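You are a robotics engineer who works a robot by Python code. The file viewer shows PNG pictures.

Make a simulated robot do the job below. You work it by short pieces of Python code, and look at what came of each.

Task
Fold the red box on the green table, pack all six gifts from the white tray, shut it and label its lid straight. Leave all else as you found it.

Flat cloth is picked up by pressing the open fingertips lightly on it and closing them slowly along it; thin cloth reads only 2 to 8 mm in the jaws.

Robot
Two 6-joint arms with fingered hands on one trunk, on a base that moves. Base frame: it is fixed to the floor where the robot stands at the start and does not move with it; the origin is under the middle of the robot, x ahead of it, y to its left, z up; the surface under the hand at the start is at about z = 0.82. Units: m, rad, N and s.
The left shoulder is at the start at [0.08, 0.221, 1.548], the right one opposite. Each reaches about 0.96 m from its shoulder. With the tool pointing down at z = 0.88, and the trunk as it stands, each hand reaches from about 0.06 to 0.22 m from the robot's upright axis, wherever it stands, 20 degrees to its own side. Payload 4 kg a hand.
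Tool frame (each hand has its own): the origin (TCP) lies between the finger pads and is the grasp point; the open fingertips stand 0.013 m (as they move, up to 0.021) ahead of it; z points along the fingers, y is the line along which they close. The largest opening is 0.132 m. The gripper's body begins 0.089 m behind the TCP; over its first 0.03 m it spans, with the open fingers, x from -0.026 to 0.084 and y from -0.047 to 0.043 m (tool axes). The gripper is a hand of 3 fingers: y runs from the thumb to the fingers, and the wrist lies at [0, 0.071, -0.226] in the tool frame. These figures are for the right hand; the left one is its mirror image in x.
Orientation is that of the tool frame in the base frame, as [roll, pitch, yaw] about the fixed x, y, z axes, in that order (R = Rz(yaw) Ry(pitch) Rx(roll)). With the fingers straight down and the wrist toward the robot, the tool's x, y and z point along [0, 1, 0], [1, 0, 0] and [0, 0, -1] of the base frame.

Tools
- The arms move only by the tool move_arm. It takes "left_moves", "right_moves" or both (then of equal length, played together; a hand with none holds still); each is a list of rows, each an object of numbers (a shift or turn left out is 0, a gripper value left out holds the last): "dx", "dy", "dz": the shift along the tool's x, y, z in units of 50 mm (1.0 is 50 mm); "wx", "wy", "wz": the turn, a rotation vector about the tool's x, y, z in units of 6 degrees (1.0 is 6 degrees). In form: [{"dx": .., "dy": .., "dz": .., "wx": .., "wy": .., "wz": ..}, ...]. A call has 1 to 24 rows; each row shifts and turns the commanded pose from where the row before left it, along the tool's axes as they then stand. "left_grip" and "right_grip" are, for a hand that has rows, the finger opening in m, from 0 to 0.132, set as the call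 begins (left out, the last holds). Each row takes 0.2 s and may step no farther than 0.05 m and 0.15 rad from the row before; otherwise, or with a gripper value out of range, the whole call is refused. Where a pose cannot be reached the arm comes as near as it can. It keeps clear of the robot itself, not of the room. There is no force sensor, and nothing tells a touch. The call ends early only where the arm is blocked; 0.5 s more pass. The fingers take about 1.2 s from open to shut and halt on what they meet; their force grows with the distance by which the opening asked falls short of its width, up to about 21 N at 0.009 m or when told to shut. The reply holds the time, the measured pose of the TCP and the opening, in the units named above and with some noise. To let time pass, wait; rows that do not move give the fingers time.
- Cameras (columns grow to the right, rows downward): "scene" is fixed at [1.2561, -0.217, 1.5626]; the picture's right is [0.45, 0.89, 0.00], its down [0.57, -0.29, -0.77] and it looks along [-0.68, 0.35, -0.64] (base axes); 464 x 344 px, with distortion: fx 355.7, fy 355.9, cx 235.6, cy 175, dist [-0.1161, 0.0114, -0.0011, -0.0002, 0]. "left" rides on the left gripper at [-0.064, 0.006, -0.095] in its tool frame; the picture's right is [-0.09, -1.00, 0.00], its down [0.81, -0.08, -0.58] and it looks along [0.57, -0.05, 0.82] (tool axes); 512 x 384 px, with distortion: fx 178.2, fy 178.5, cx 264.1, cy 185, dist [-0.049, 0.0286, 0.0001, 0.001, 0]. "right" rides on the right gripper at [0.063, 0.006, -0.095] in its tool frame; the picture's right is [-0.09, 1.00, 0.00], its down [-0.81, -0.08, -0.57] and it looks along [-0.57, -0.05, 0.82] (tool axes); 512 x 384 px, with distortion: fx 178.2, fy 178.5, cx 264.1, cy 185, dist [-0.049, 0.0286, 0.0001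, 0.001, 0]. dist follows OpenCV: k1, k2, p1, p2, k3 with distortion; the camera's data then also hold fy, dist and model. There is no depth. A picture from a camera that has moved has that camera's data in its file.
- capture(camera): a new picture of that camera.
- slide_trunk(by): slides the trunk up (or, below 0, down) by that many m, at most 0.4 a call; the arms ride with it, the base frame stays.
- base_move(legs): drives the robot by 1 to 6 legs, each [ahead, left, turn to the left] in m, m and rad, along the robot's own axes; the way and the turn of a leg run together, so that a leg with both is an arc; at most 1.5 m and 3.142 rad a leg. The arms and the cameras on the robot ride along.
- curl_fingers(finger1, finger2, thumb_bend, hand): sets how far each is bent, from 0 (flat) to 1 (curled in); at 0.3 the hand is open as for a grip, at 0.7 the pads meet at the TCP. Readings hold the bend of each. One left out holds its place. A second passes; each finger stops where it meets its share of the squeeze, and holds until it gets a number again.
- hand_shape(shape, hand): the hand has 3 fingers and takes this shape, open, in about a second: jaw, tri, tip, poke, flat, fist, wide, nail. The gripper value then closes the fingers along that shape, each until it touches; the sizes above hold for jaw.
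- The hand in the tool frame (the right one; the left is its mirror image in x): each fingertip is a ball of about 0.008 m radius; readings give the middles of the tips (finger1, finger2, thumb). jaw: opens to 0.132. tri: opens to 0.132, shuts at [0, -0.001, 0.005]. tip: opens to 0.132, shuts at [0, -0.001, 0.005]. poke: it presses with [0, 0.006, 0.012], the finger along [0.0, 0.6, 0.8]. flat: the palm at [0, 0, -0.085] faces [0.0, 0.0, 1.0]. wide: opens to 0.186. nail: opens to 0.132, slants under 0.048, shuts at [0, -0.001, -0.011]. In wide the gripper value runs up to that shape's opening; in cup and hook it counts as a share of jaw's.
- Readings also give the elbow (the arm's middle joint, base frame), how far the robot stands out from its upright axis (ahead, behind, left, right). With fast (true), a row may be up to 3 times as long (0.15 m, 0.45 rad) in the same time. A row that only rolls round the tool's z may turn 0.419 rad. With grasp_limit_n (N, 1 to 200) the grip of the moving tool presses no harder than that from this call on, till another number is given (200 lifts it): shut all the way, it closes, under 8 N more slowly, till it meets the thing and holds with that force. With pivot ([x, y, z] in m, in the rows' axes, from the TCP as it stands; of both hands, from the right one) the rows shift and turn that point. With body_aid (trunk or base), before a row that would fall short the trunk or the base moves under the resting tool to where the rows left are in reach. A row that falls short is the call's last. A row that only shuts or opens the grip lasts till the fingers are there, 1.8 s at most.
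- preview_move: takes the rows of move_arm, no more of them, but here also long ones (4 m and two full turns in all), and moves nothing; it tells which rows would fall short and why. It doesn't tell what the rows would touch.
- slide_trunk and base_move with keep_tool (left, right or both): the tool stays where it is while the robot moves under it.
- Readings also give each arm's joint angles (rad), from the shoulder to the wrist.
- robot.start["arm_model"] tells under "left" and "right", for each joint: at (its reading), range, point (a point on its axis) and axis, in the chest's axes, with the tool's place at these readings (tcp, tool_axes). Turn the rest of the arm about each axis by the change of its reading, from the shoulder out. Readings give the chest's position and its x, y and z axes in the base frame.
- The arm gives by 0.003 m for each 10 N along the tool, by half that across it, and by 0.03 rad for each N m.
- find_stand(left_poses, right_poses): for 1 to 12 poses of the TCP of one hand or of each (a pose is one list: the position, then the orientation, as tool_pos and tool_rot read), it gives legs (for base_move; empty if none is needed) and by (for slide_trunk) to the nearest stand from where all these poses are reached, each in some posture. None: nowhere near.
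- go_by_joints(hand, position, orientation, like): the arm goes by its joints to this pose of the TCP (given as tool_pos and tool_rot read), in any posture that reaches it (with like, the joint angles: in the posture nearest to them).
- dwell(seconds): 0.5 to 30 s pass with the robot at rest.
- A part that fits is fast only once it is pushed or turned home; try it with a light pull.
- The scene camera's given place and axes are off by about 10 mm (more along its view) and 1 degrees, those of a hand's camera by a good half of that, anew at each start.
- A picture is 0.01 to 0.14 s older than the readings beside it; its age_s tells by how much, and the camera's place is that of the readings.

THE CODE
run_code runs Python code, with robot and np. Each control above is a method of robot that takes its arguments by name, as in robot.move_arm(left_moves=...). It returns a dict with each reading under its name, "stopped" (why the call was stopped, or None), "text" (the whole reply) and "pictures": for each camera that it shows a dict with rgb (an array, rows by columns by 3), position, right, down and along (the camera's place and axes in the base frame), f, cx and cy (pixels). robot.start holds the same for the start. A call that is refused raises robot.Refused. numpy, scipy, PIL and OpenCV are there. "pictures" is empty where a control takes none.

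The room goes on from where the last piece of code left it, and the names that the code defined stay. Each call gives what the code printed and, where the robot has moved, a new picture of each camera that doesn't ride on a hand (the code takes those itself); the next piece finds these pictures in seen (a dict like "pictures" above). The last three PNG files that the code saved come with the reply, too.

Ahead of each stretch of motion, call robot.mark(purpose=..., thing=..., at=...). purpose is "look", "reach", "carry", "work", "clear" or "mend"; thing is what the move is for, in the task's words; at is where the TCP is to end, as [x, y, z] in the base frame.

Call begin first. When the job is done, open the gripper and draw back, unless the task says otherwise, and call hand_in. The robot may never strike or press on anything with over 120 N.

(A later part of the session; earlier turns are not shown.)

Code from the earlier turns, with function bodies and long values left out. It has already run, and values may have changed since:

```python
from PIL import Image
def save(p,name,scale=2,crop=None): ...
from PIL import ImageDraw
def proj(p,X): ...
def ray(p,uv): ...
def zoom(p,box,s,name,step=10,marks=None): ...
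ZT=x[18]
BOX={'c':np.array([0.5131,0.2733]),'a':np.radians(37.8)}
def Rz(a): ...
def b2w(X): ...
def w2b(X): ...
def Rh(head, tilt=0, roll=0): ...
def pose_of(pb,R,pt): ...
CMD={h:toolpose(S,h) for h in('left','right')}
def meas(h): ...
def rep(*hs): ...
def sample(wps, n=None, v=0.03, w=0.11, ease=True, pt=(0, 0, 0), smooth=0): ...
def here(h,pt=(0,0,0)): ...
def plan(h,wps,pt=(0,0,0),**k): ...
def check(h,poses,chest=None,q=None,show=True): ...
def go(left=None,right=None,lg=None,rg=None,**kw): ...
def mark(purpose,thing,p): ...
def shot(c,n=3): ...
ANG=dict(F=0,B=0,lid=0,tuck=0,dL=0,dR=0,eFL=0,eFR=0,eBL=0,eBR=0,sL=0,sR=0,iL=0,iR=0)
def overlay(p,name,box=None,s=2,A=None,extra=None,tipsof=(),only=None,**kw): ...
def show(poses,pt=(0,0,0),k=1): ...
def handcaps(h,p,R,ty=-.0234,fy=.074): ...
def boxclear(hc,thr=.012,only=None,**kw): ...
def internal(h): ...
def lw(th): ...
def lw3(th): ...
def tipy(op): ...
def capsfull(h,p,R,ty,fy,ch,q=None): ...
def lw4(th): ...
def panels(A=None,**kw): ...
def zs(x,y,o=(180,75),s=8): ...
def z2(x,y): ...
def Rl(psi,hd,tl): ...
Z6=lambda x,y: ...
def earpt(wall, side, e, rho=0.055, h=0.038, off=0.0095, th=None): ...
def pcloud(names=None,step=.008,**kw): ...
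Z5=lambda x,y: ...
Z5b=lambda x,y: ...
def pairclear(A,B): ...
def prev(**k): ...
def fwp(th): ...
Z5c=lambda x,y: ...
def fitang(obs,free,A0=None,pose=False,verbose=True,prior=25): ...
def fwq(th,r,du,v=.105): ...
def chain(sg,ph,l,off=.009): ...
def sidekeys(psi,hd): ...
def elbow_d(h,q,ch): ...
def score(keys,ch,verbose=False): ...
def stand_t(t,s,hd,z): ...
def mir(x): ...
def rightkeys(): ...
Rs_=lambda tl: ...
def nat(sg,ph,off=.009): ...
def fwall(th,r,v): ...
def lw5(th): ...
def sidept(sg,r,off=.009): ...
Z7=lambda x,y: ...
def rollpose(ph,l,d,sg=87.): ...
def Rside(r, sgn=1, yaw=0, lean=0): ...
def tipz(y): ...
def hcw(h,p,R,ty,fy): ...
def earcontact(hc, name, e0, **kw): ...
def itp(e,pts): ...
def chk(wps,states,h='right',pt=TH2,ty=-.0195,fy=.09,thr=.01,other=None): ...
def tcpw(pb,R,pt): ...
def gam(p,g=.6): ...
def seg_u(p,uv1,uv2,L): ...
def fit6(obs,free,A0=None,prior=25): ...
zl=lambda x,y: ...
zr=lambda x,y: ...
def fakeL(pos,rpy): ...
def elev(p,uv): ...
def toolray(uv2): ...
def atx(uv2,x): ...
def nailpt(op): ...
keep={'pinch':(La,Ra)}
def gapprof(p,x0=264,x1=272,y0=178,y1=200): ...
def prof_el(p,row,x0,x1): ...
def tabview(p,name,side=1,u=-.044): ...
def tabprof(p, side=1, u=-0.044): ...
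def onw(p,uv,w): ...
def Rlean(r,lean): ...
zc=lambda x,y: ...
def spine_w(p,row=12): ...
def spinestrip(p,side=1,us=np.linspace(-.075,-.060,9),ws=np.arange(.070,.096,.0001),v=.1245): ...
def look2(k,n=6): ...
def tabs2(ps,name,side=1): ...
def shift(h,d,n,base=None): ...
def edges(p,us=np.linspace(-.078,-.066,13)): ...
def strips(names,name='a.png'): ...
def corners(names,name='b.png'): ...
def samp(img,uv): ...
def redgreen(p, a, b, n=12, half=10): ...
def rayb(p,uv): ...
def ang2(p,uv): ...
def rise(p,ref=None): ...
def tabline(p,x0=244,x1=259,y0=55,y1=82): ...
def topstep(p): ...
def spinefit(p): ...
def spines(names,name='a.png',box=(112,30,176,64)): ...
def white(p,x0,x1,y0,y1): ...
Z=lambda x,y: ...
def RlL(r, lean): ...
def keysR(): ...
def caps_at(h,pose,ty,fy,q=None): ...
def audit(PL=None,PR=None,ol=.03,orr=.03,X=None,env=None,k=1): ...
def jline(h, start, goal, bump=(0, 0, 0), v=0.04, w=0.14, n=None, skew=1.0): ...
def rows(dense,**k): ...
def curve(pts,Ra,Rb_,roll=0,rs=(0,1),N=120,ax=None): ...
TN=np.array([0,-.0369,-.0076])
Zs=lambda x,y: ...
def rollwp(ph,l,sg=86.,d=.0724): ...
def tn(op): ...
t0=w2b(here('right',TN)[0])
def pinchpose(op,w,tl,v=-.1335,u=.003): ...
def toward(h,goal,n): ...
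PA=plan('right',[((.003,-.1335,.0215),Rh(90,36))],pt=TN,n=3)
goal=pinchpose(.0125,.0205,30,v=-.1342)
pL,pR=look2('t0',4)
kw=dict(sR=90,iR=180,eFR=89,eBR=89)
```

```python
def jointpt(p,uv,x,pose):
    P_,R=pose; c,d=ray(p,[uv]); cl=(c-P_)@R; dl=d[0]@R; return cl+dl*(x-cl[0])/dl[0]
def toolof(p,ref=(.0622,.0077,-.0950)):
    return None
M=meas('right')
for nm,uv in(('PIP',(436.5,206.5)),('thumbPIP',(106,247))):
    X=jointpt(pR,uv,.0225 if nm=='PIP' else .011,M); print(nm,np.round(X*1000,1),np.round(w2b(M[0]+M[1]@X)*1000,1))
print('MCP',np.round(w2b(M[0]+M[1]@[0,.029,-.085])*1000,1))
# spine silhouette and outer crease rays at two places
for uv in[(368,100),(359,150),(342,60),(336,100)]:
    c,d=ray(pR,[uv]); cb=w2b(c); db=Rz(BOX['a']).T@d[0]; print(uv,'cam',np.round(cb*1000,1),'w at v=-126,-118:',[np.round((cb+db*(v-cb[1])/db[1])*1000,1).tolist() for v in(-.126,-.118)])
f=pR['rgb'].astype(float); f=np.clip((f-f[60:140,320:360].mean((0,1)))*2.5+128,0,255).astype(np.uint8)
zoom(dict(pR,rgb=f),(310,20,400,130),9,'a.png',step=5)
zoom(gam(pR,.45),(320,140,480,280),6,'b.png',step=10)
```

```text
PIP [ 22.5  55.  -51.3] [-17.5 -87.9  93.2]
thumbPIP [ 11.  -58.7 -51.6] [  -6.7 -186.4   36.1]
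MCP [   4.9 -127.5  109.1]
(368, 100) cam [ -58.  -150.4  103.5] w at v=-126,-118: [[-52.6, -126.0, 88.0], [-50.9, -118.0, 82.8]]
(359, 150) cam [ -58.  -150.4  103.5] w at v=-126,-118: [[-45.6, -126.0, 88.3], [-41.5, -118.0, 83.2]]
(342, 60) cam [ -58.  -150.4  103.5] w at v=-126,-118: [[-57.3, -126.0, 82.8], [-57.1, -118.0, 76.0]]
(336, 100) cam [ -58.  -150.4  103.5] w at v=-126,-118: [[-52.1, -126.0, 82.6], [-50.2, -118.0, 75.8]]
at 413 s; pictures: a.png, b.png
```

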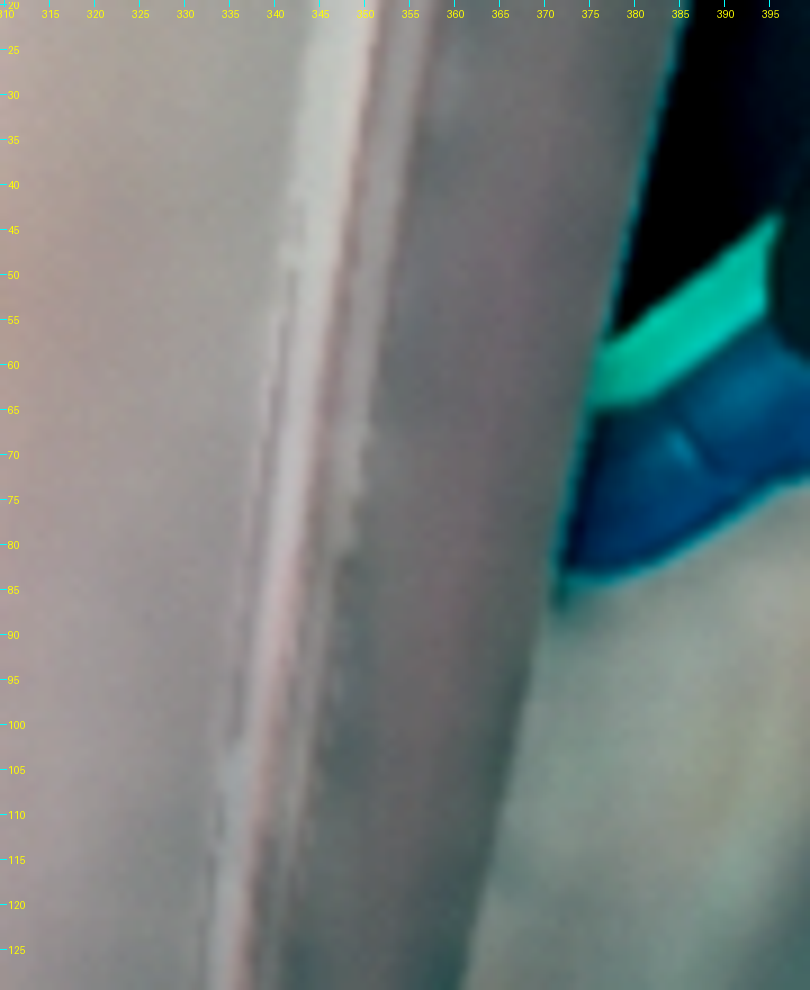

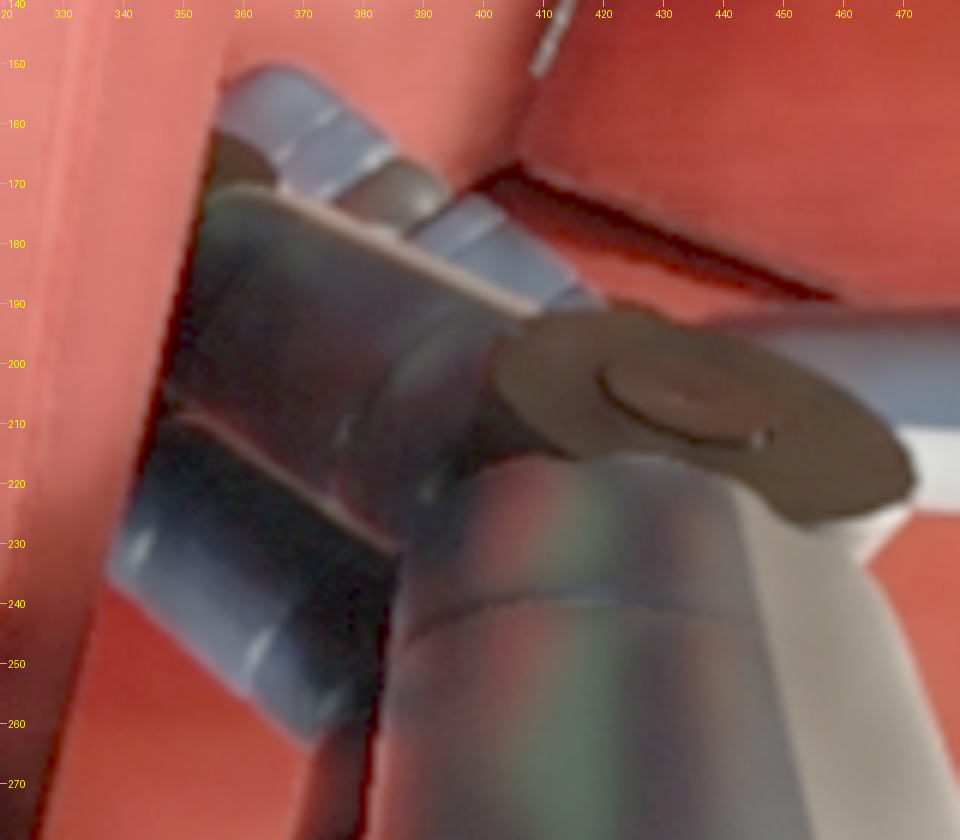

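```python
goal=pinchpose(.017,.0225,40,v=-.1342); print(np.round(w2b(goal[0])*1000,1),np.round(w2b(CMD['right'][0])*1000,1))
P=toward('right',goal,6)+[goal]; check('right',P)
go(right=P); rep()
pL,pR=look2('t1',3); kw=dict(sR=90,iR=180,eFR=89,eBR=89)
overlay(gam(pR,.7),'a.png',s=2,tipsof=('right',),only=['sR','iR'],**kw); overlay(gam(pL,.5),'b.png',box=(190,225,340,315),s=7,only=[],**kw)
```

```text
[   3.  -112.8   24.2] [   3.  -114.7   17.3]
right 7 rows: ik err 0.0000 margin 0.50 max step 0.03 stand clear 0.085 (row 5) min|q6| 1.38 end q [-0.52 -0.04  1.41  0.   -1.38 -0.65]
left tcp(box) [-9.1  1.9 17.6] err [-0.8 -0.7  8.6] [-0.7  0.1 -0.2] open 0.0572 bend [0.49, 0.52, 0.55] q [-0.1  -0.14  1.52  0.37 -0.76  2.66]
    tips(box) [[-50.8, 14.9, 11.2], [-46.9, -9.5, 13.7], [24.5, 0.4, 13.5]] local [[-12.4, 42.0, 5.7], [12.0, 37.5, 4.7], [0.5, -33.6, 4.1]]
right tcp(box) [   4.7 -110.6   21.8] err [ 1.7  2.1 -2.4] [-1.4  0.1 -0.4] open 0.0224 bend [0.67, 0.67, 0.48] q [-0.53 -0.03  1.41 -0.01 -1.4  -0.63]
    tips(box) [[-7.0, -100.2, 41.5], [17.1, -99.4, 42.3], [4.7, -133.6, 21.1]] local [[11.8, 20.4, -8.9], [-12.3, 21.6, -9.0], [-0.1, -18.4, -13.8]]
t 414.2 chest [-0.0822, 0.1617, 1.5409] base [-0.0832, 0.1651, 0.161]
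at 414 s; pictures: scene, a.png, b.png
```

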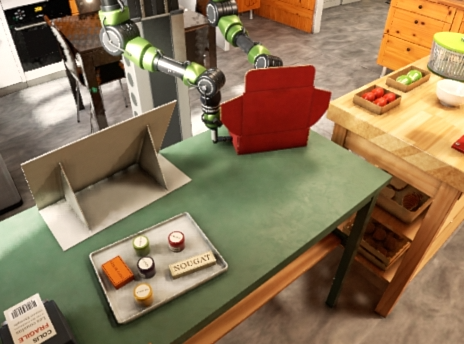

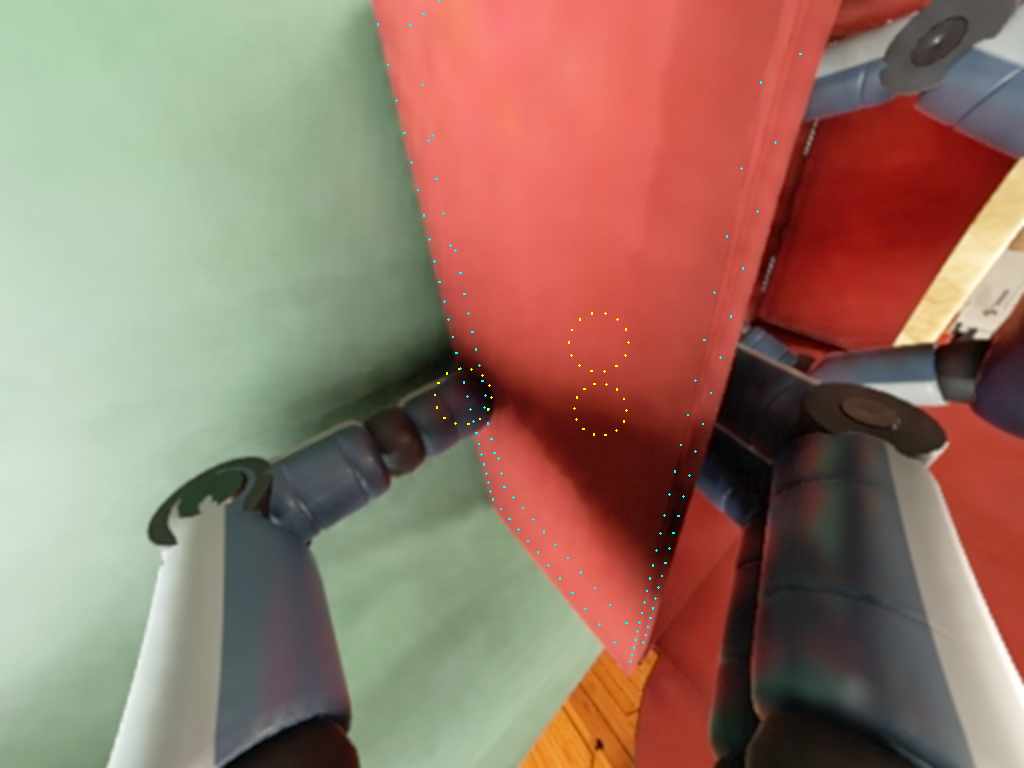

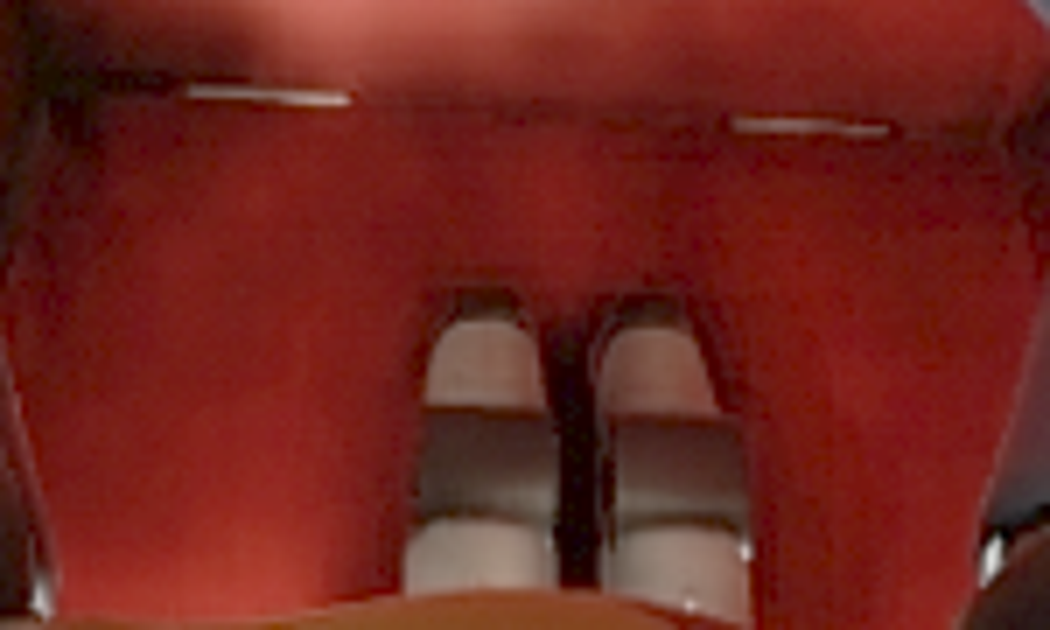

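```python
pL=shot('left',10); keep['t1']=(pL,pR)
zoom(gam(pL,.45),(195,222,330,262),8,'a.png',step=5)
for k in('s7','s8','s9','t0','t1'):
    p=keep[k][0]; f=p['rgb'].astype(float)[...,1]; out=[]
    if k=='s7': print(k,'slot',onw(p,[(214,248.5),(244,250)],.002), np.round(w2b(p['position'])*1000,1)); continue
    sub=f[228:246,205:250]; m=np.maximum(sub-np.median(sub)-20,0); ys,xs=np.nonzero(m>m.max()*.4); x0,x1=xs.min()+205,xs.max()+205; y=(m.sum(1)*np.arange(228,246)).sum()/m.sum()
    sub=f[232:250,285:335]; m=np.maximum(sub-np.median(sub)-12,0); ys,xs=np.nonzero(m>m.max()*.4); x2,x3=xs.min()+285,xs.max()+285; y2=(m.sum(1)*np.arange(232,250)).sum()/m.sum()
    a,b=((x0+x1)/2,y),((x2+x3)/2,y2); c,d=ray(p,[a,b]); d=d@Rz(BOX['a']); cb=w2b(c)
    s=d[:,0]/np.hypot(d[:,1],d[:,2]); D=.088/(s[1]-s[0]); e=d[:,1:]/np.hypot(d[:,1],d[:,2])[:,None]
    print(k,np.round([a,b],1).tolist(),'tab v,w',np.round((cb[1:]+D*e.mean(0))*1000,1),'on w=4',onw(p,[a,b],.0045)[:,1])
```

```text
s7 slot [[ -63.1 -123.4    2. ]
 [ -26.2 -122.6    2. ]] [-12.8  77.2 121. ]
s8 [[221.5, 235.7], [317.5, 241.1]] tab v,w [-61.5  25.6] on w=4 [-92.1 -92.2]
s9 [[233.0, 235.1], [306.0, 240.7]] tab v,w [-104.7   -4.9] on w=4 [-89.8 -92.4]
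t0 [[232.5, 236.1], [308.5, 242.1]] tab v,w [-99.2   2.5] on w=4 [-94.6 -98. ]
t1 [[235.5, 235.4], [305.0, 242.4]] tab v,w [-115.5   -8.9] on w=4 [-92.8 -99. ]
at 414 s; pictures: a.png
```

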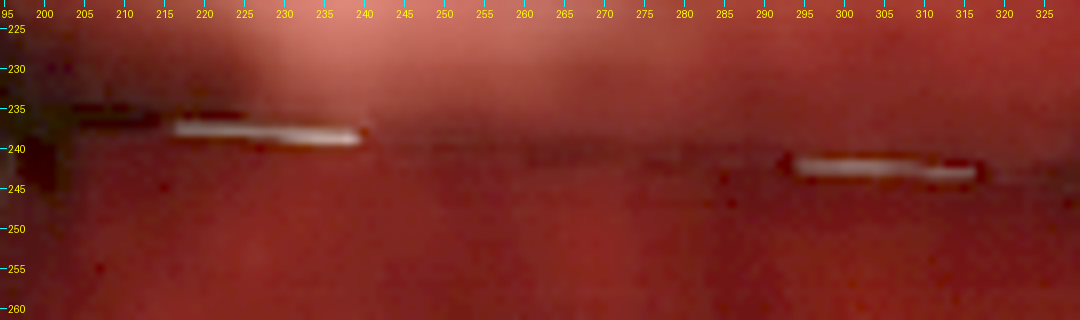

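```python
Lhold=CMD['left']
PL=shift('left',(0,0,-.007),3)
goal=(b2w((.003,-.1175,.0285)),Rh(90,40))
P=[CMD['right']]*2+toward('right',goal,7)+[goal]*2; check('right',P)
go(left=PL,right=P,rg=0.); rep()
pL,pR=look2('t2',3); kw=dict(sR=90,iR=180,eFR=89,eBR=89)
overlay(gam(pR,.7),'a.png',s=2,tipsof=('right',),only=['sR','iR'],**kw); overlay(gam(pL,.5),'b.png',box=(190,225,340,315),s=7,only=[],**kw)
```

```text
right 11 rows: ik err 0.0000 margin 0.62 max step 0.02 stand clear 0.083 (row 8) min|q6| 1.38 end q [-0.51 -0.05  1.44 -0.   -1.39 -0.66]
left tcp(box) [-8.2  1.6 16.4] err [ 0.1 -1.  14.4] [-0.6  0.2 -0.1] open 0.0572 bend [0.49, 0.52, 0.55] q [-0.1  -0.13  1.52  0.37 -0.76  2.66]
    tips(box) [[-52.9, 14.4, 11.7], [-46.1, -10.2, 13.1], [25.0, 1.0, 12.4]] local [[-12.1, 44.9, 4.1], [12.4, 37.6, 4.2], [-0.3, -33.2, 3.9]]
right tcp(box) [   5.3 -113.5   23.8] err [ 2.3  4.  -4.7] [-0.8  0.1 -0.4] open 0.0165 bend [0.71, 0.71, 0.5] q [-0.52 -0.04  1.42 -0.01 -1.4  -0.64]
    tips(box) [[-6.7, -107.7, 42.6], [17.6, -107.7, 42.5], [5.3, -134.4, 22.5]] local [[12.1, 16.3, -11.0], [-12.2, 16.4, -10.8], [-0.1, -17.0, -12.2]]
t 416.4 chest [-0.0846, 0.1624, 1.539] base [-0.0832, 0.1651, 0.161]
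at 417 s; pictures: scene, a.png, b.png
```

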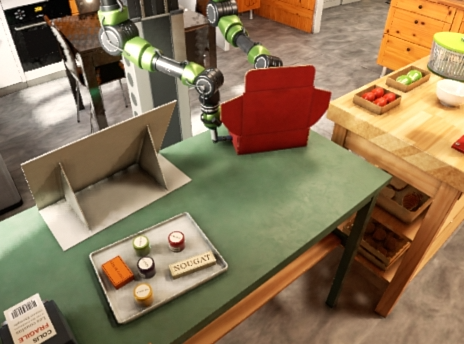

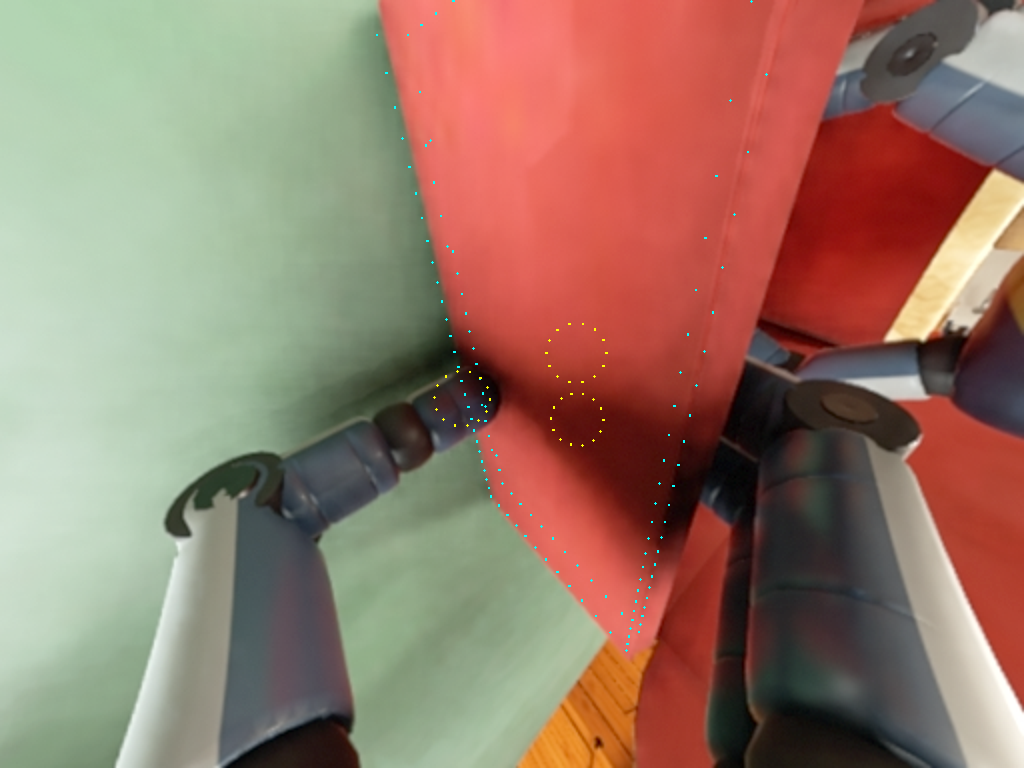

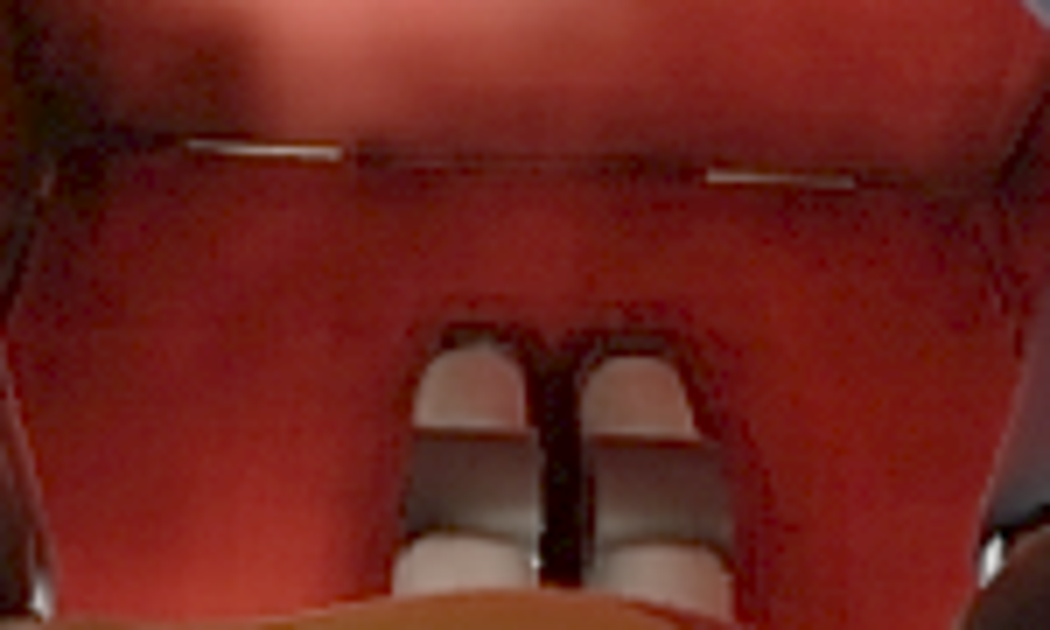

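```python
goal=pinchpose(.0125,.0175,28,v=-.1368); print(np.round(w2b(goal[0])*1000,1))
P=toward('right',goal,9)+[goal]; check('right',P)
mark('work','right inner wall of the red box: out against the ears and down',goal[0])
go(right=P); rep()
pL,pR=look2('t3',3); kw=dict(sR=90,iR=180,eFR=89,eBR=89)
overlay(gam(pR,.7),'a.png',s=2,tipsof=('right',),only=['sR','iR'],**kw)
a=zoom(gam(keep['t2'][0],.45),(200,232,325,262),8,'tmp_.jpg',step=5); b=zoom(gam(shot('left',8),.45),(200,232,325,262),8,'tmp_.jpg',step=5); Image.fromarray(np.vstack([np.array(a),np.array(b)])).save('b.png')
```

```text
[   3.  -117.5   13.6]
right 10 rows: ik err 0.0000 margin 0.45 max step 0.02 stand clear 0.086 (row 0) min|q6| 1.42 end q [-0.58  0.06  1.32 -0.12 -1.56 -0.58]
left tcp(box) [-8.7  1.6 16.3] err [-0.4 -1.1 14.3] [-0.4 -0.  -0.2] open 0.0572 bend [0.49, 0.52, 0.54] q [-0.1  -0.13  1.51  0.37 -0.75  2.66]
    tips(box) [[-51.6, 14.5, 11.0], [-46.6, -10.8, 11.9], [24.7, 1.0, 12.8]] local [[-12.2, 43.2, 4.6], [13.0, 37.6, 5.2], [-0.3, -33.4, 3.5]]
right tcp(box) [   4.  -115.2   20.1] err [1.  2.2 6.5] [ 0.1 -0.1 -0.2] open 0.0132 bend [0.73, 0.73, 0.54] q [-0.59  0.05  1.34 -0.11 -1.57 -0.57]
    tips(box) [[-7.7, -110.5, 38.9], [15.3, -110.4, 37.8], [4.2, -132.9, 24.9]] local [[11.7, 13.0, -14.4], [-11.3, 12.6, -13.3], [-0.3, -13.3, -12.6]]
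t 419.1 chest [-0.0854, 0.161, 1.5404] base [-0.0832, 0.1651, 0.161]
at 419 s; pictures: scene, a.png, b.png
```

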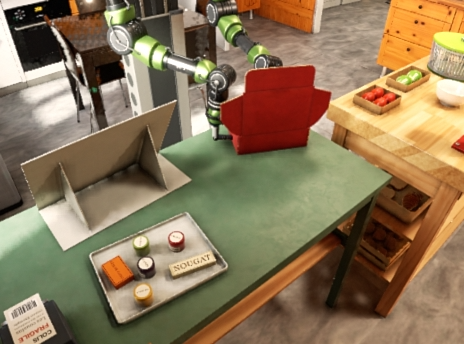

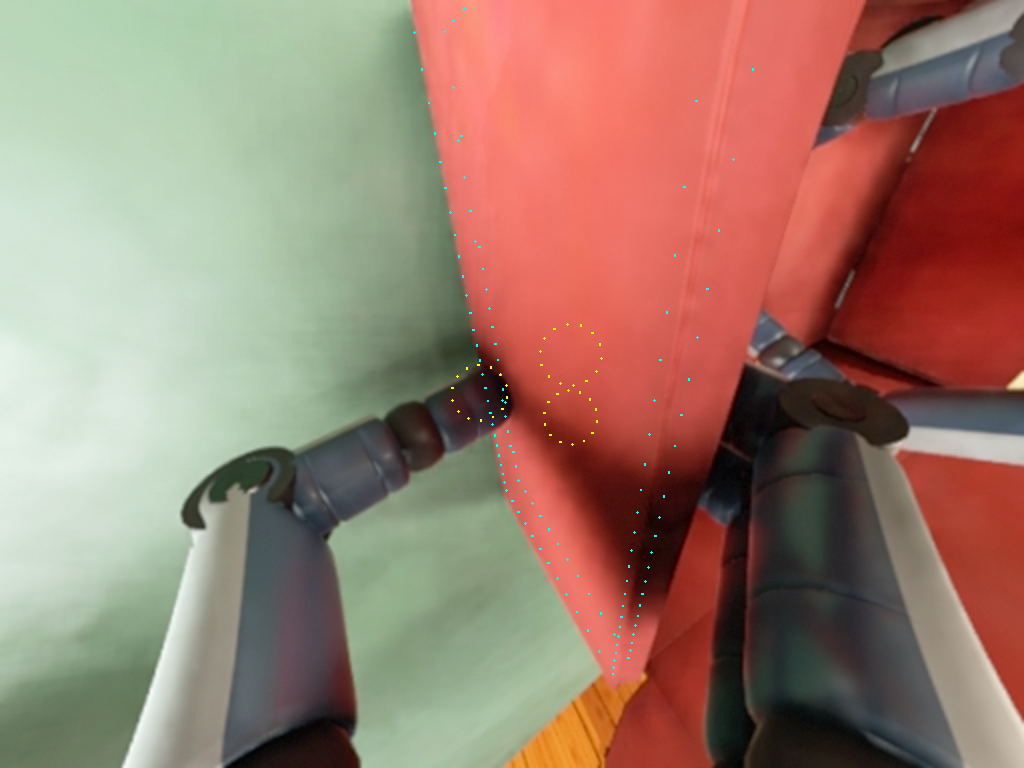

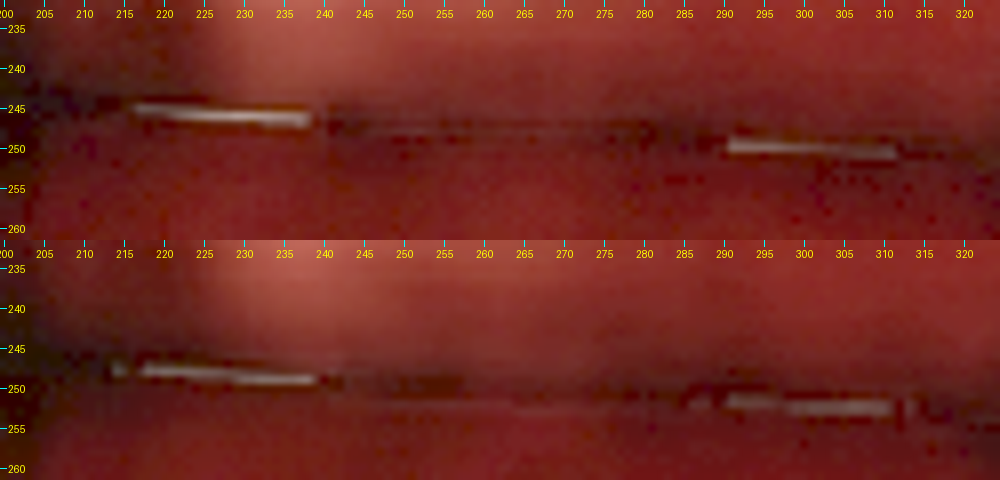

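```python
def rspine(p,ys=(60,100),show_=None):
    f=p['rgb'].astype(float); g=np.clip((f-f[60:140,340:390].mean((0,1)))*2.5+128,0,255).astype(np.uint8)
    return zoom(dict(p,rgb=g),(335,50,420,110),6,'tmp_.jpg',step=5)
def rspines(names,name='a.png'):
    ims=[]
    for k in names:
        im=rspine(keep[k][1]); ImageDraw.Draw(im).text((450,330),k,fill=(255,255,0)); ims.append(np.array(im))
    Image.fromarray(np.vstack([np.hstack(ims[i:i+2]) for i in range(0,len(ims),2)])).save(name)
rspines(['t0','t3'])
for k,uvs in(('t0',[(333,100),(368,100)]),('t3',[(349.5,100),(395,100)])):
    p=keep[k][1]; c,d=ray(p,uvs); cb=w2b(c); db=d@Rz(BOX['a']); e=np.arctan2(-db[:,2],db[:,1]); t=(cb[2]-.0815)/np.sin(e[0]); off=t*np.sin(e[0]-e[1])
    print(k,'cam',np.round(cb*1000,1),'outer v',round((cb[1]+t*np.cos(e[0]))*1000,1),'elev',np.round(np.degrees(e),1),'off',round(off*1000,2),'rise',[ (th,round((1.5+(1.5+6.5*np.cos(np.radians(th)))*np.sin(e[1])+6.5*np.sin(np.radians(th))*np.cos(e[1])),2)) for th in(0,10,20,30,40)])
TCL=np.array([0,-.0235,.0045]); RCL=RlL(42,19)
l0=w2b(CMD['left'][0]); print(l0)
goalL=pose_of((-.050,-.1165,.104),RCL,TCL); gl=w2b(goalL[0]); print(gl)
D=curve([l0,(-.008,.003,.03),(-.01,-.002,.085),(-.03,-.03,.125),(-.065,-.085,.122),gl],CMD['left'][1],RCL,rs=(.3,.9))
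PL=rows(D,v=.022,w=.1); check('left',PL); show(PL)
ANG.update(sR=90,iR=180,eFR=90,eBR=90); XB=pcloud(None,.005)
audit(PL,None,[.06,.05,.04,.03],.013)
```

```text
t0 cam [ -58.  -150.4  103.5] outer v -125.4 elev [41.4 32.6] off 5.1 rise [(0, np.float64(5.81)), (10, np.float64(6.71)), (20, np.float64(7.47)), (30, np.float64(8.08)), (40, np.float64(8.51))]
t3 cam [ -58.7 -152.9  105.9] outer v -122.9 elev [39.1 28.6] off 7.03 rise [(0, np.float64(5.33)), (10, np.float64(6.27)), (20, np.float64(7.1)), (30, np.float64(7.77)), (40, np.float64(8.27))]
[-0.0083  0.0027  0.002 ]
[-0.0733 -0.1135  0.0995]
left 14 rows: ik err 0.0000 margin 0.27 max step 0.13 stand clear 0.312 (row 0) min|q6| 0.73 end q [ 0.15 -0.36  1.68  1.32 -1.07  2.19]
[[-8, 3, 11], [-8, 3, 29], [-8, 2, 50], [-9, 0, 71], [-10, -3, 88], [-15, -10, 106], [-24, -21, 121], [-32, -33, 125], [-43, -48, 125], [-54, -64, 124], [-63, -80, 123], [-68, -95, 118], [-72, -107, 106], [-73, -113, 100]]
0 L (-0.004, 'f1b') R  pair (0.055, 'wrist', 'wrist') stand 0.133 tbl -0.006 isl 0.165
1 L (0.011, 'f0a') R  pair (0.056, 'wrist', 'wrist') stand 0.133 tbl -0.006 isl 0.168
2 L (0.015, 'f0a') R  pair (0.06, 'wrist', 'wrist') stand 0.133 tbl -0.006 isl 0.174
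3 L (0.027, 'f0a') R  pair (0.064, 'wrist', 'wrist') stand 0.133 tbl -0.006 isl 0.182
4 L (0.032, 'th1') R  pair (0.065, 'f0b', 'f0a') stand 0.133 tbl -0.006 isl 0.183
5 L (0.039, 'th1') R  pair (0.066, 'f0b', 'f0a') stand 0.133 tbl -0.006 isl 0.186
6 L (0.042, 'f1b') R  pair (0.067, 'pack', 'wrist') stand 0.133 tbl -0.006 isl 0.192
7 L (0.038, 'f1b') R  pair (0.063, 'th2', 'f0a') stand 0.133 tbl -0.006 isl 0.195
8 L (0.029, 'f1b') R  pair (0.054, 'th2', 'f0a') stand 0.133 tbl -0.006 isl 0.199
9 L (0.022, 'f1b') R  pair (0.045, 'th2', 'f0a') stand 0.133 tbl -0.006 isl 0.206
10 L (0.017, 'f1b') R  pair (0.038, 'th2', 'f0a') stand 0.133 tbl -0.006 isl 0.214
11 L (0.01, 'f1b') R  pair (0.032, 'th2', 'f0a') stand 0.133 tbl -0.006 isl 0.222
12 L (-0.001, 'f1b') R  pair (0.024, 'f0b', 'cam') stand 0.133 tbl -0.006 isl 0.233
13 L (-0.004, 'f1b') R  pair (0.019, 'th2', 'cam') stand 0.133 tbl -0.006 isl 0.238
at 419 s; pictures: a.png
```

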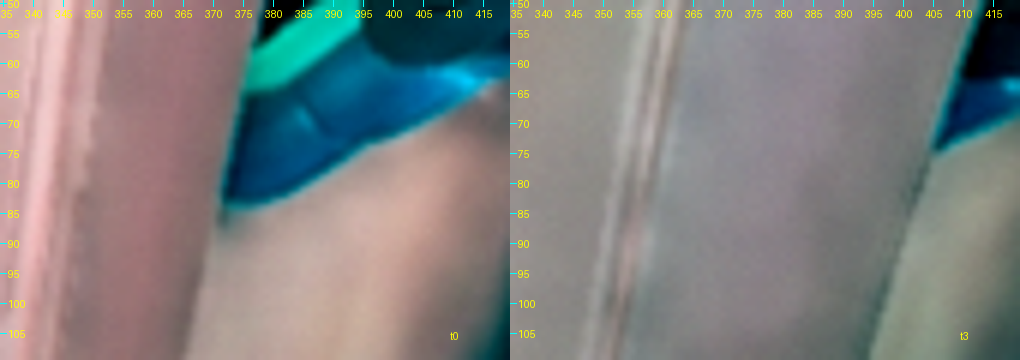

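```python
OPL=.046; TCL=np.array([0,-tipy(OPL),.0045])
goalL=pose_of((-.050,-.1150,.104),RCL,TCL); gl=w2b(goalL[0]); print(gl)
D=curve([l0,(-.008,.003,.03),(-.01,-.002,.085),(-.03,-.03,.13),(-.07,-.085,.125),gl],CMD['left'][1],RCL,rs=(.3,.9))
PL=rows(D,v=.022,w=.1); check('left',PL)
g2=pinchpose(.0125,.0195,28,v=-.1348); PR=toward('right',g2,2)
audit(PL[8:],PR,OPL,.013)
mark('reach','top of the right wall of the red box',PL[-1][0])
go(left=PL[:4],right=PR); go(left=PL[4:],lg=OPL); rep()
pL,pR=look2('t4',4); pL=shot('left',6); keep['t4']=(pL,pR)
overlay(gam(pL,.6),'a.png',s=2,tipsof=('left',),only=['iR','F']); zoom(gam(pR,.7),(256,0,512,200),4,'b.png',step=20)
```

```text
[-0.0809 -0.112   0.0969]
left 14 rows: ik err 0.0000 margin 0.27 max step 0.13 stand clear 0.312 (row 0) min|q6| 0.73 end q [ 0.18 -0.38  1.68  1.33 -1.09  2.17]
0 L (0.027, 'f1b') R (-0.005, 'f0a') pair (0.055, 'th2', 'f0a') stand 0.134 tbl -0.005 isl 0.202
1 L (0.021, 'f1b') R (-0.006, 'th2') pair (0.044, 'th2', 'f0a') stand 0.135 tbl -0.004 isl 0.209
2 L (0.018, 'f1b') R (-0.006, 'th2') pair (0.037, 'th2', 'f0a') stand 0.135 tbl -0.004 isl 0.218
3 L (0.013, 'f1b') R (-0.006, 'th2') pair (0.03, 'th2', 'f0a') stand 0.135 tbl -0.004 isl 0.224
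4 L (0.009, 'f1b') R (-0.006, 'th2') pair (0.023, 'th2', 'f0a') stand 0.135 tbl -0.004 isl 0.233
5 L (0.011, 'f1b') R (-0.006, 'th2') pair (0.019, 'th2', 'cam') stand 0.135 tbl -0.004 isl 0.237
left tcp(box) [ -82.  -110.1  102.6] err [-1.1  1.8  5.7] [-1.1  0.2  0.1] open 0.0457 bend [0.56, 0.56, 0.56] q [ 0.19 -0.39  1.7   1.33 -1.12  2.19]
    tips(box) [[-107.1, -106.1, 81.7], [-112.1, -123.2, 97.0], [-50.4, -112.9, 110.7]] local [[-11.1, 30.5, 5.6], [12.4, 30.4, 5.5], [0.5, -32.5, 3.9]]
right tcp(box) [   4.5 -114.3   19.5] err [1.5 1.2 3.9] [-0.2  0.2 -0.2] open 0.0124 bend [0.73, 0.73, 0.53] q [-0.59  0.05  1.34 -0.11 -1.58 -0.57]
    tips(box) [[-7.8, -109.0, 36.8], [16.2, -110.0, 36.3], [4.7, -132.3, 26.1]] local [[12.4, 12.7, -12.8], [-11.6, 11.7, -12.9], [-0.2, -12.9, -14.2]]
t 423.4 chest [-0.0826, 0.1613, 1.5401] base [-0.0832, 0.1651, 0.161]
at 423 s; pictures: scene, a.png, b.png
```

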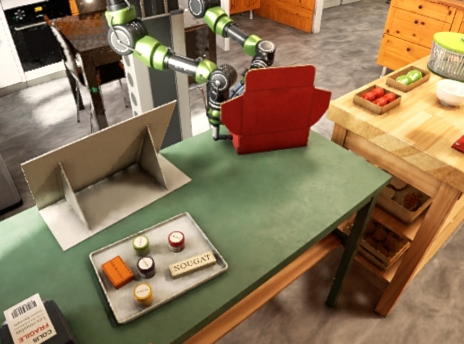

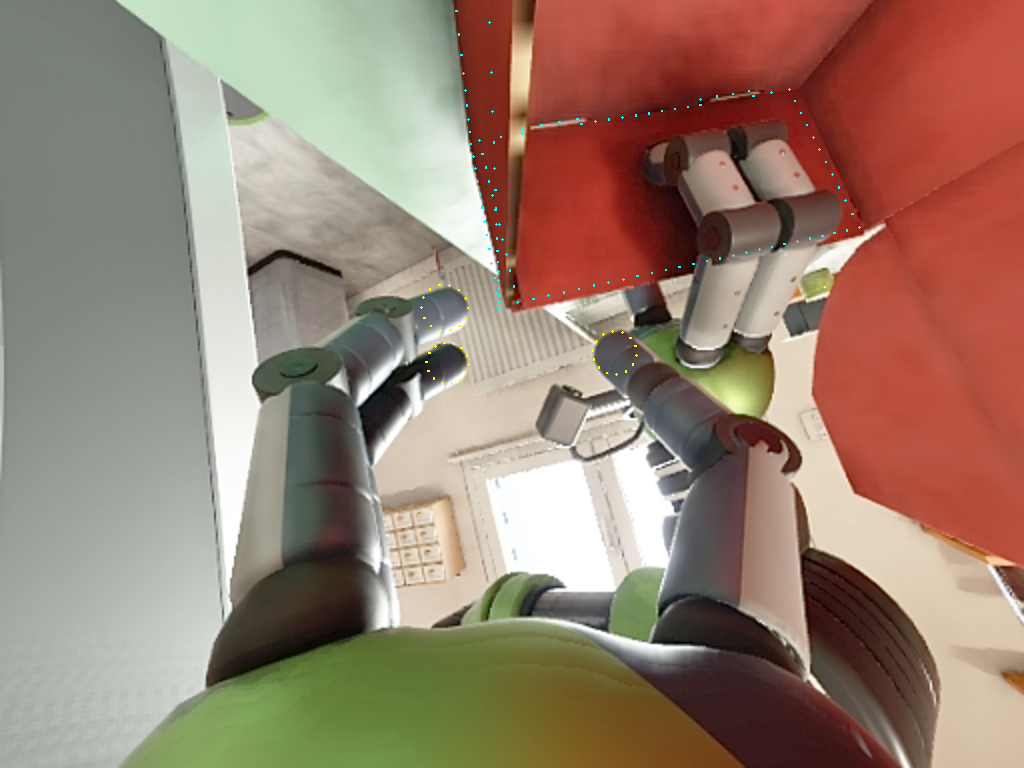

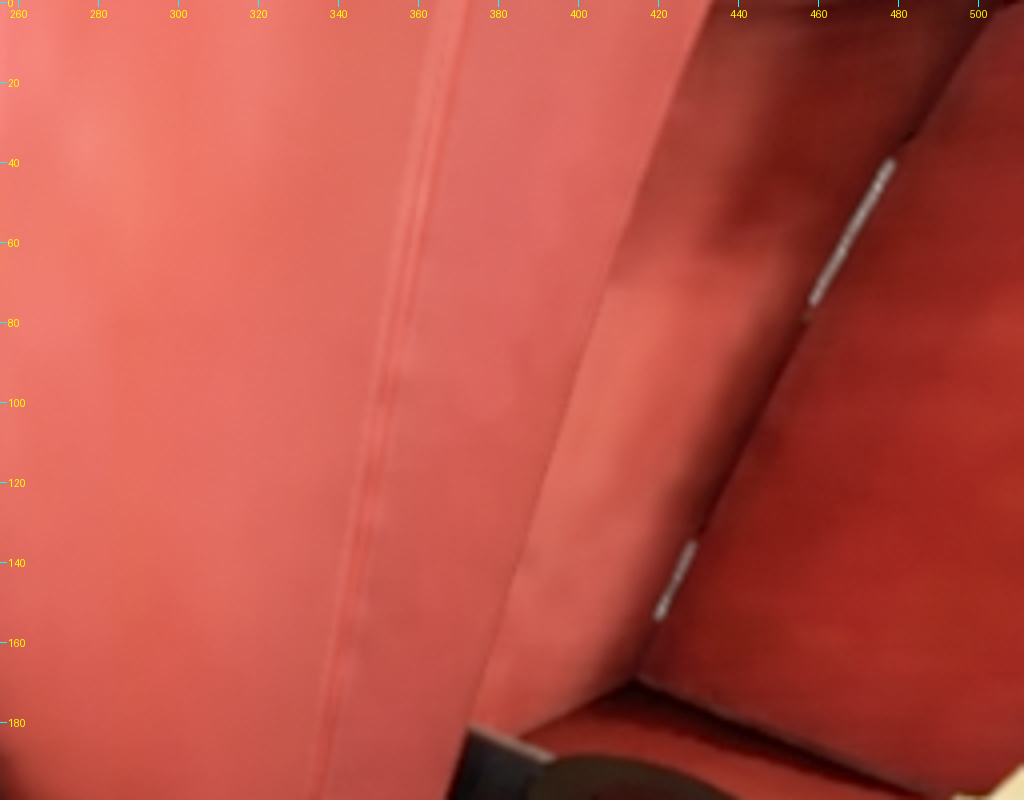

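```python
def tabsL(ps,name):
    ims=[]
    for p in ps:
        row=[]
        for u in(-.044,.044):
            uv=proj(p,b2w([u,-.118,.003])); row.append(zoom(gam(p,.55),(int(uv[0])-30,int(uv[1])-12,int(uv[0])+30,int(uv[1])+12),9,'tmp_.jpg',step=10))
        ims.append(np.hstack([np.array(x) for x in row]))
    Image.fromarray(np.vstack(ims)).save(name)
tabsL([pL],'a.png'); zoom(gam(pL,.55),(238,120,298,170),16,'b.png',step=5)
print(internal('left'),internal('right'))
print(np.round(w2b(pL['position'])*1000,1))
for uv in[(280,150),(305,144.5),(308,165)]:
    c,d=ray(pL,[uv]); cb=w2b(c); db=d[0]@Rz(BOX['a']); print(uv,np.round((cb+db*(-.1175-cb[1])/db[1])*1000,1))
zoom(gam(pR,.6),(405,25,495,165),7,'c.png',step=10)
```

```text
[-0.0012  0.0023  0.0057] [ 0.0002  0.0004 -0.0001]
[-98.2  13.8 132.3]
(280, 150) [ -63.3 -117.5   84.6]
(305, 144.5) [ -42.1 -117.5   84.6]
(308, 165) [ -45.1 -117.5  101.7]
at 423 s; pictures: scene, a.png, b.png, c.png
```

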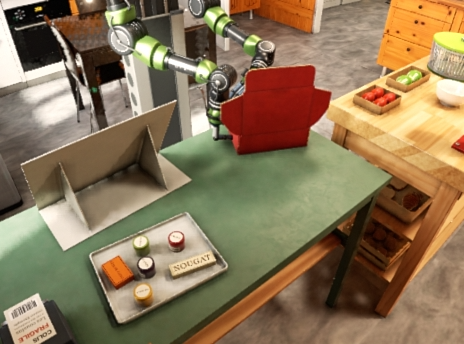

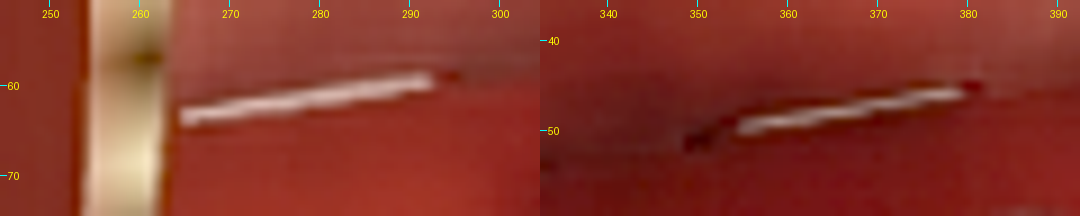

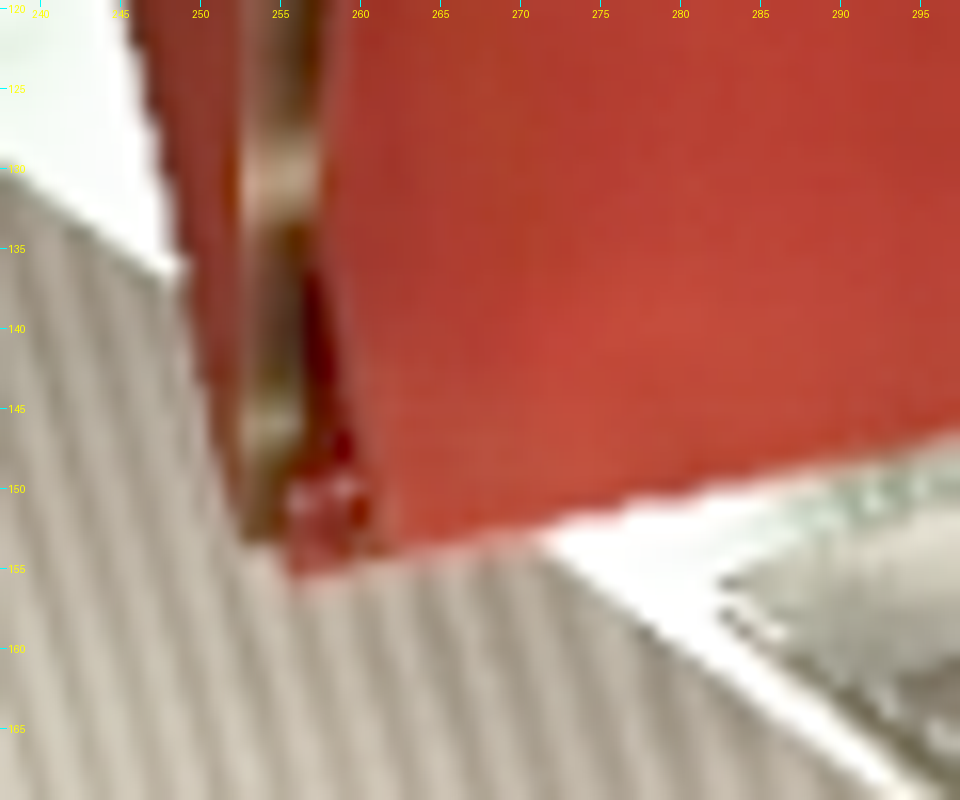

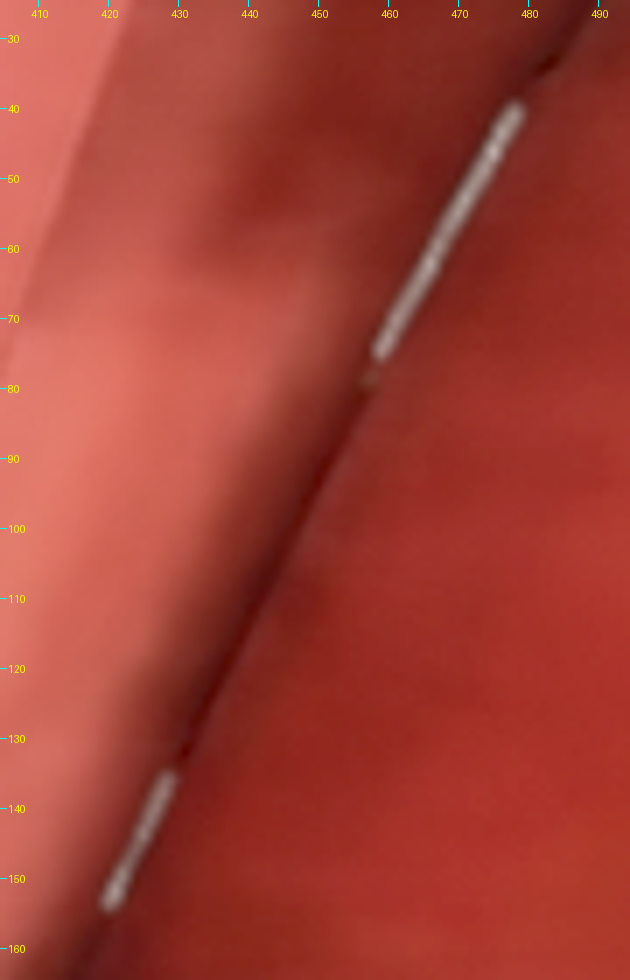

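```python
import time
import linecache
ks=sorted([int(k[4:]) for k in linecache.cache if k.startswith('code') and k[4:].isdigit()])
print(ks[-12:])
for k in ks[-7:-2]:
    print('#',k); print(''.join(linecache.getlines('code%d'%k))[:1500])
rep()
pL,pR=look2('t5')
save(gam(pL,.7),'a.png') if False else None
Image.fromarray(np.hstack([gam(pL,.7)['rgb'],gam(pR,.7)['rgb']])).resize((2048,768),Image.LANCZOS).save('a.png')
tabsL([pL],'b.png')
ps=shot('scene',3); zoom(ps,(0,0,464,344),3,'c.png')
```

```text
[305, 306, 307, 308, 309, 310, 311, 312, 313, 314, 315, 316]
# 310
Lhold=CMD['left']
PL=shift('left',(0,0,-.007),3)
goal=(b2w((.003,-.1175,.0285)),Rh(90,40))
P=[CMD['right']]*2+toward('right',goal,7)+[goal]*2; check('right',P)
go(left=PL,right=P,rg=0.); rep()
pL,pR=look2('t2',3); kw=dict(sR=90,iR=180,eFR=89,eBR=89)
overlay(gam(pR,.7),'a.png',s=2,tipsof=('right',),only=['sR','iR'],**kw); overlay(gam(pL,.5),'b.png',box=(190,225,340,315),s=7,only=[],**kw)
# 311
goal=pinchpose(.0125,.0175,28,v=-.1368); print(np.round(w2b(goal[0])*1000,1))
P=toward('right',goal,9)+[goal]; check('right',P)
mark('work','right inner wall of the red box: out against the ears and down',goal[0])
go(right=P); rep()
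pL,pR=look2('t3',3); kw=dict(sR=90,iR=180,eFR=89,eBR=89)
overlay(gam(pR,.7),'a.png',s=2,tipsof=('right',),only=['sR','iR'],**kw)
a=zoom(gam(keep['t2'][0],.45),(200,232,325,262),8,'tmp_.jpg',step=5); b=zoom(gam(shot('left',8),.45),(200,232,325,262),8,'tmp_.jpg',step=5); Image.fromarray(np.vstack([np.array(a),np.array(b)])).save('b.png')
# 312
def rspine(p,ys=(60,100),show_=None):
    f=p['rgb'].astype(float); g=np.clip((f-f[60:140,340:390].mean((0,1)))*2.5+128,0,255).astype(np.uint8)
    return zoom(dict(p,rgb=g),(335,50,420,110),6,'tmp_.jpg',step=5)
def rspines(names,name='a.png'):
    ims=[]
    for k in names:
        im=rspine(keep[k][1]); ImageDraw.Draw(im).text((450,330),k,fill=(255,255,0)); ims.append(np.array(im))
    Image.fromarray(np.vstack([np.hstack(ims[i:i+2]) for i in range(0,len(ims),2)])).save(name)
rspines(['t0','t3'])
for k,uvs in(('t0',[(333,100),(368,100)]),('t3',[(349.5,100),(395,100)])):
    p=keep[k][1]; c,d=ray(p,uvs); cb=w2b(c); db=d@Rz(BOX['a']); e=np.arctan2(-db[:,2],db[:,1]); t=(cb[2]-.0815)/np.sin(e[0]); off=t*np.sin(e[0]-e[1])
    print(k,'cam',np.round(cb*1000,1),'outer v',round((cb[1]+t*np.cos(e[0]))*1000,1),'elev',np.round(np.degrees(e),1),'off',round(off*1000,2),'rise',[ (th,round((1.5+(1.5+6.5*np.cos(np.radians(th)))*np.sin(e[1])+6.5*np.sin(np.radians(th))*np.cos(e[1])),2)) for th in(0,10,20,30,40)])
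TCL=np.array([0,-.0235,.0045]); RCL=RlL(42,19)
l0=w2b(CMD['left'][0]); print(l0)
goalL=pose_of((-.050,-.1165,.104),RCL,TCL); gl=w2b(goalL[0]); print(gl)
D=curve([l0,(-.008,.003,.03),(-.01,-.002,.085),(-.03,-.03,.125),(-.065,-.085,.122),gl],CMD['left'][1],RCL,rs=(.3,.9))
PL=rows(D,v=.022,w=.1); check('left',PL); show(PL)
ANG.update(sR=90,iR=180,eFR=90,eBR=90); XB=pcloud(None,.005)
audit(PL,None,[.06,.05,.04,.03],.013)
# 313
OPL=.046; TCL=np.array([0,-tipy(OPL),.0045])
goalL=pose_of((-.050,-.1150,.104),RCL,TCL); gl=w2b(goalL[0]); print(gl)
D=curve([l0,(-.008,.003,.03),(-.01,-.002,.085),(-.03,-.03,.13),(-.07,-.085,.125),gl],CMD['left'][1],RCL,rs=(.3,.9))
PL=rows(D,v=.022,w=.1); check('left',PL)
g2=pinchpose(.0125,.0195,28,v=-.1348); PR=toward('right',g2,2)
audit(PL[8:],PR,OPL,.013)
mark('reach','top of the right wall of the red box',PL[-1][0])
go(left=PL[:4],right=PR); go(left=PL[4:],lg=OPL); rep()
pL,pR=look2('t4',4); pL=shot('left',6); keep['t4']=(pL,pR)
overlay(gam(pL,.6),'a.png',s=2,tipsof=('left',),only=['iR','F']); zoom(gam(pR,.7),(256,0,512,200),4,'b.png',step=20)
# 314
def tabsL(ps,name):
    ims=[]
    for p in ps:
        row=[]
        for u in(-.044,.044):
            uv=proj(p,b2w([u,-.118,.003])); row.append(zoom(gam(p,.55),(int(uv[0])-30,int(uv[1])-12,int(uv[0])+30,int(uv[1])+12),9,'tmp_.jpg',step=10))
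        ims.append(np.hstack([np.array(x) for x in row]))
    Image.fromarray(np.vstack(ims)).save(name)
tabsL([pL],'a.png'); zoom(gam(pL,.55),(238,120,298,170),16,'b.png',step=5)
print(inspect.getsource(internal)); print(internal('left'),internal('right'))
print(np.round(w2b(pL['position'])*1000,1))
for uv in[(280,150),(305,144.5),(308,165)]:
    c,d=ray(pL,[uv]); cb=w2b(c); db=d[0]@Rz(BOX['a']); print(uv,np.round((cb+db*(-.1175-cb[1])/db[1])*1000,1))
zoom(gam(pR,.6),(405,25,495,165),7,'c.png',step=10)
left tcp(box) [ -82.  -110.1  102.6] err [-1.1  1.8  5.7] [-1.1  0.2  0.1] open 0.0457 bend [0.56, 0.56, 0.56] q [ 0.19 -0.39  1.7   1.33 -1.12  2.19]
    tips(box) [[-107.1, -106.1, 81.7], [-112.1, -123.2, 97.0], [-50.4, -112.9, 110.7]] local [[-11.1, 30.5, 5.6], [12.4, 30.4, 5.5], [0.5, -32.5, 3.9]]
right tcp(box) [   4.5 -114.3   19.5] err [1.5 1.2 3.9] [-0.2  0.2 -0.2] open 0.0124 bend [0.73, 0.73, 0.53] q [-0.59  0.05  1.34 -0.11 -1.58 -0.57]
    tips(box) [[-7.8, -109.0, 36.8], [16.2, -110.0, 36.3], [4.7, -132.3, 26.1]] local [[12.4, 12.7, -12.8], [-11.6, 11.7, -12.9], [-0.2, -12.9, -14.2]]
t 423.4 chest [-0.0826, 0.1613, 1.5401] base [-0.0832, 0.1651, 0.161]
at 423 s; pictures: b.png, c.png
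```

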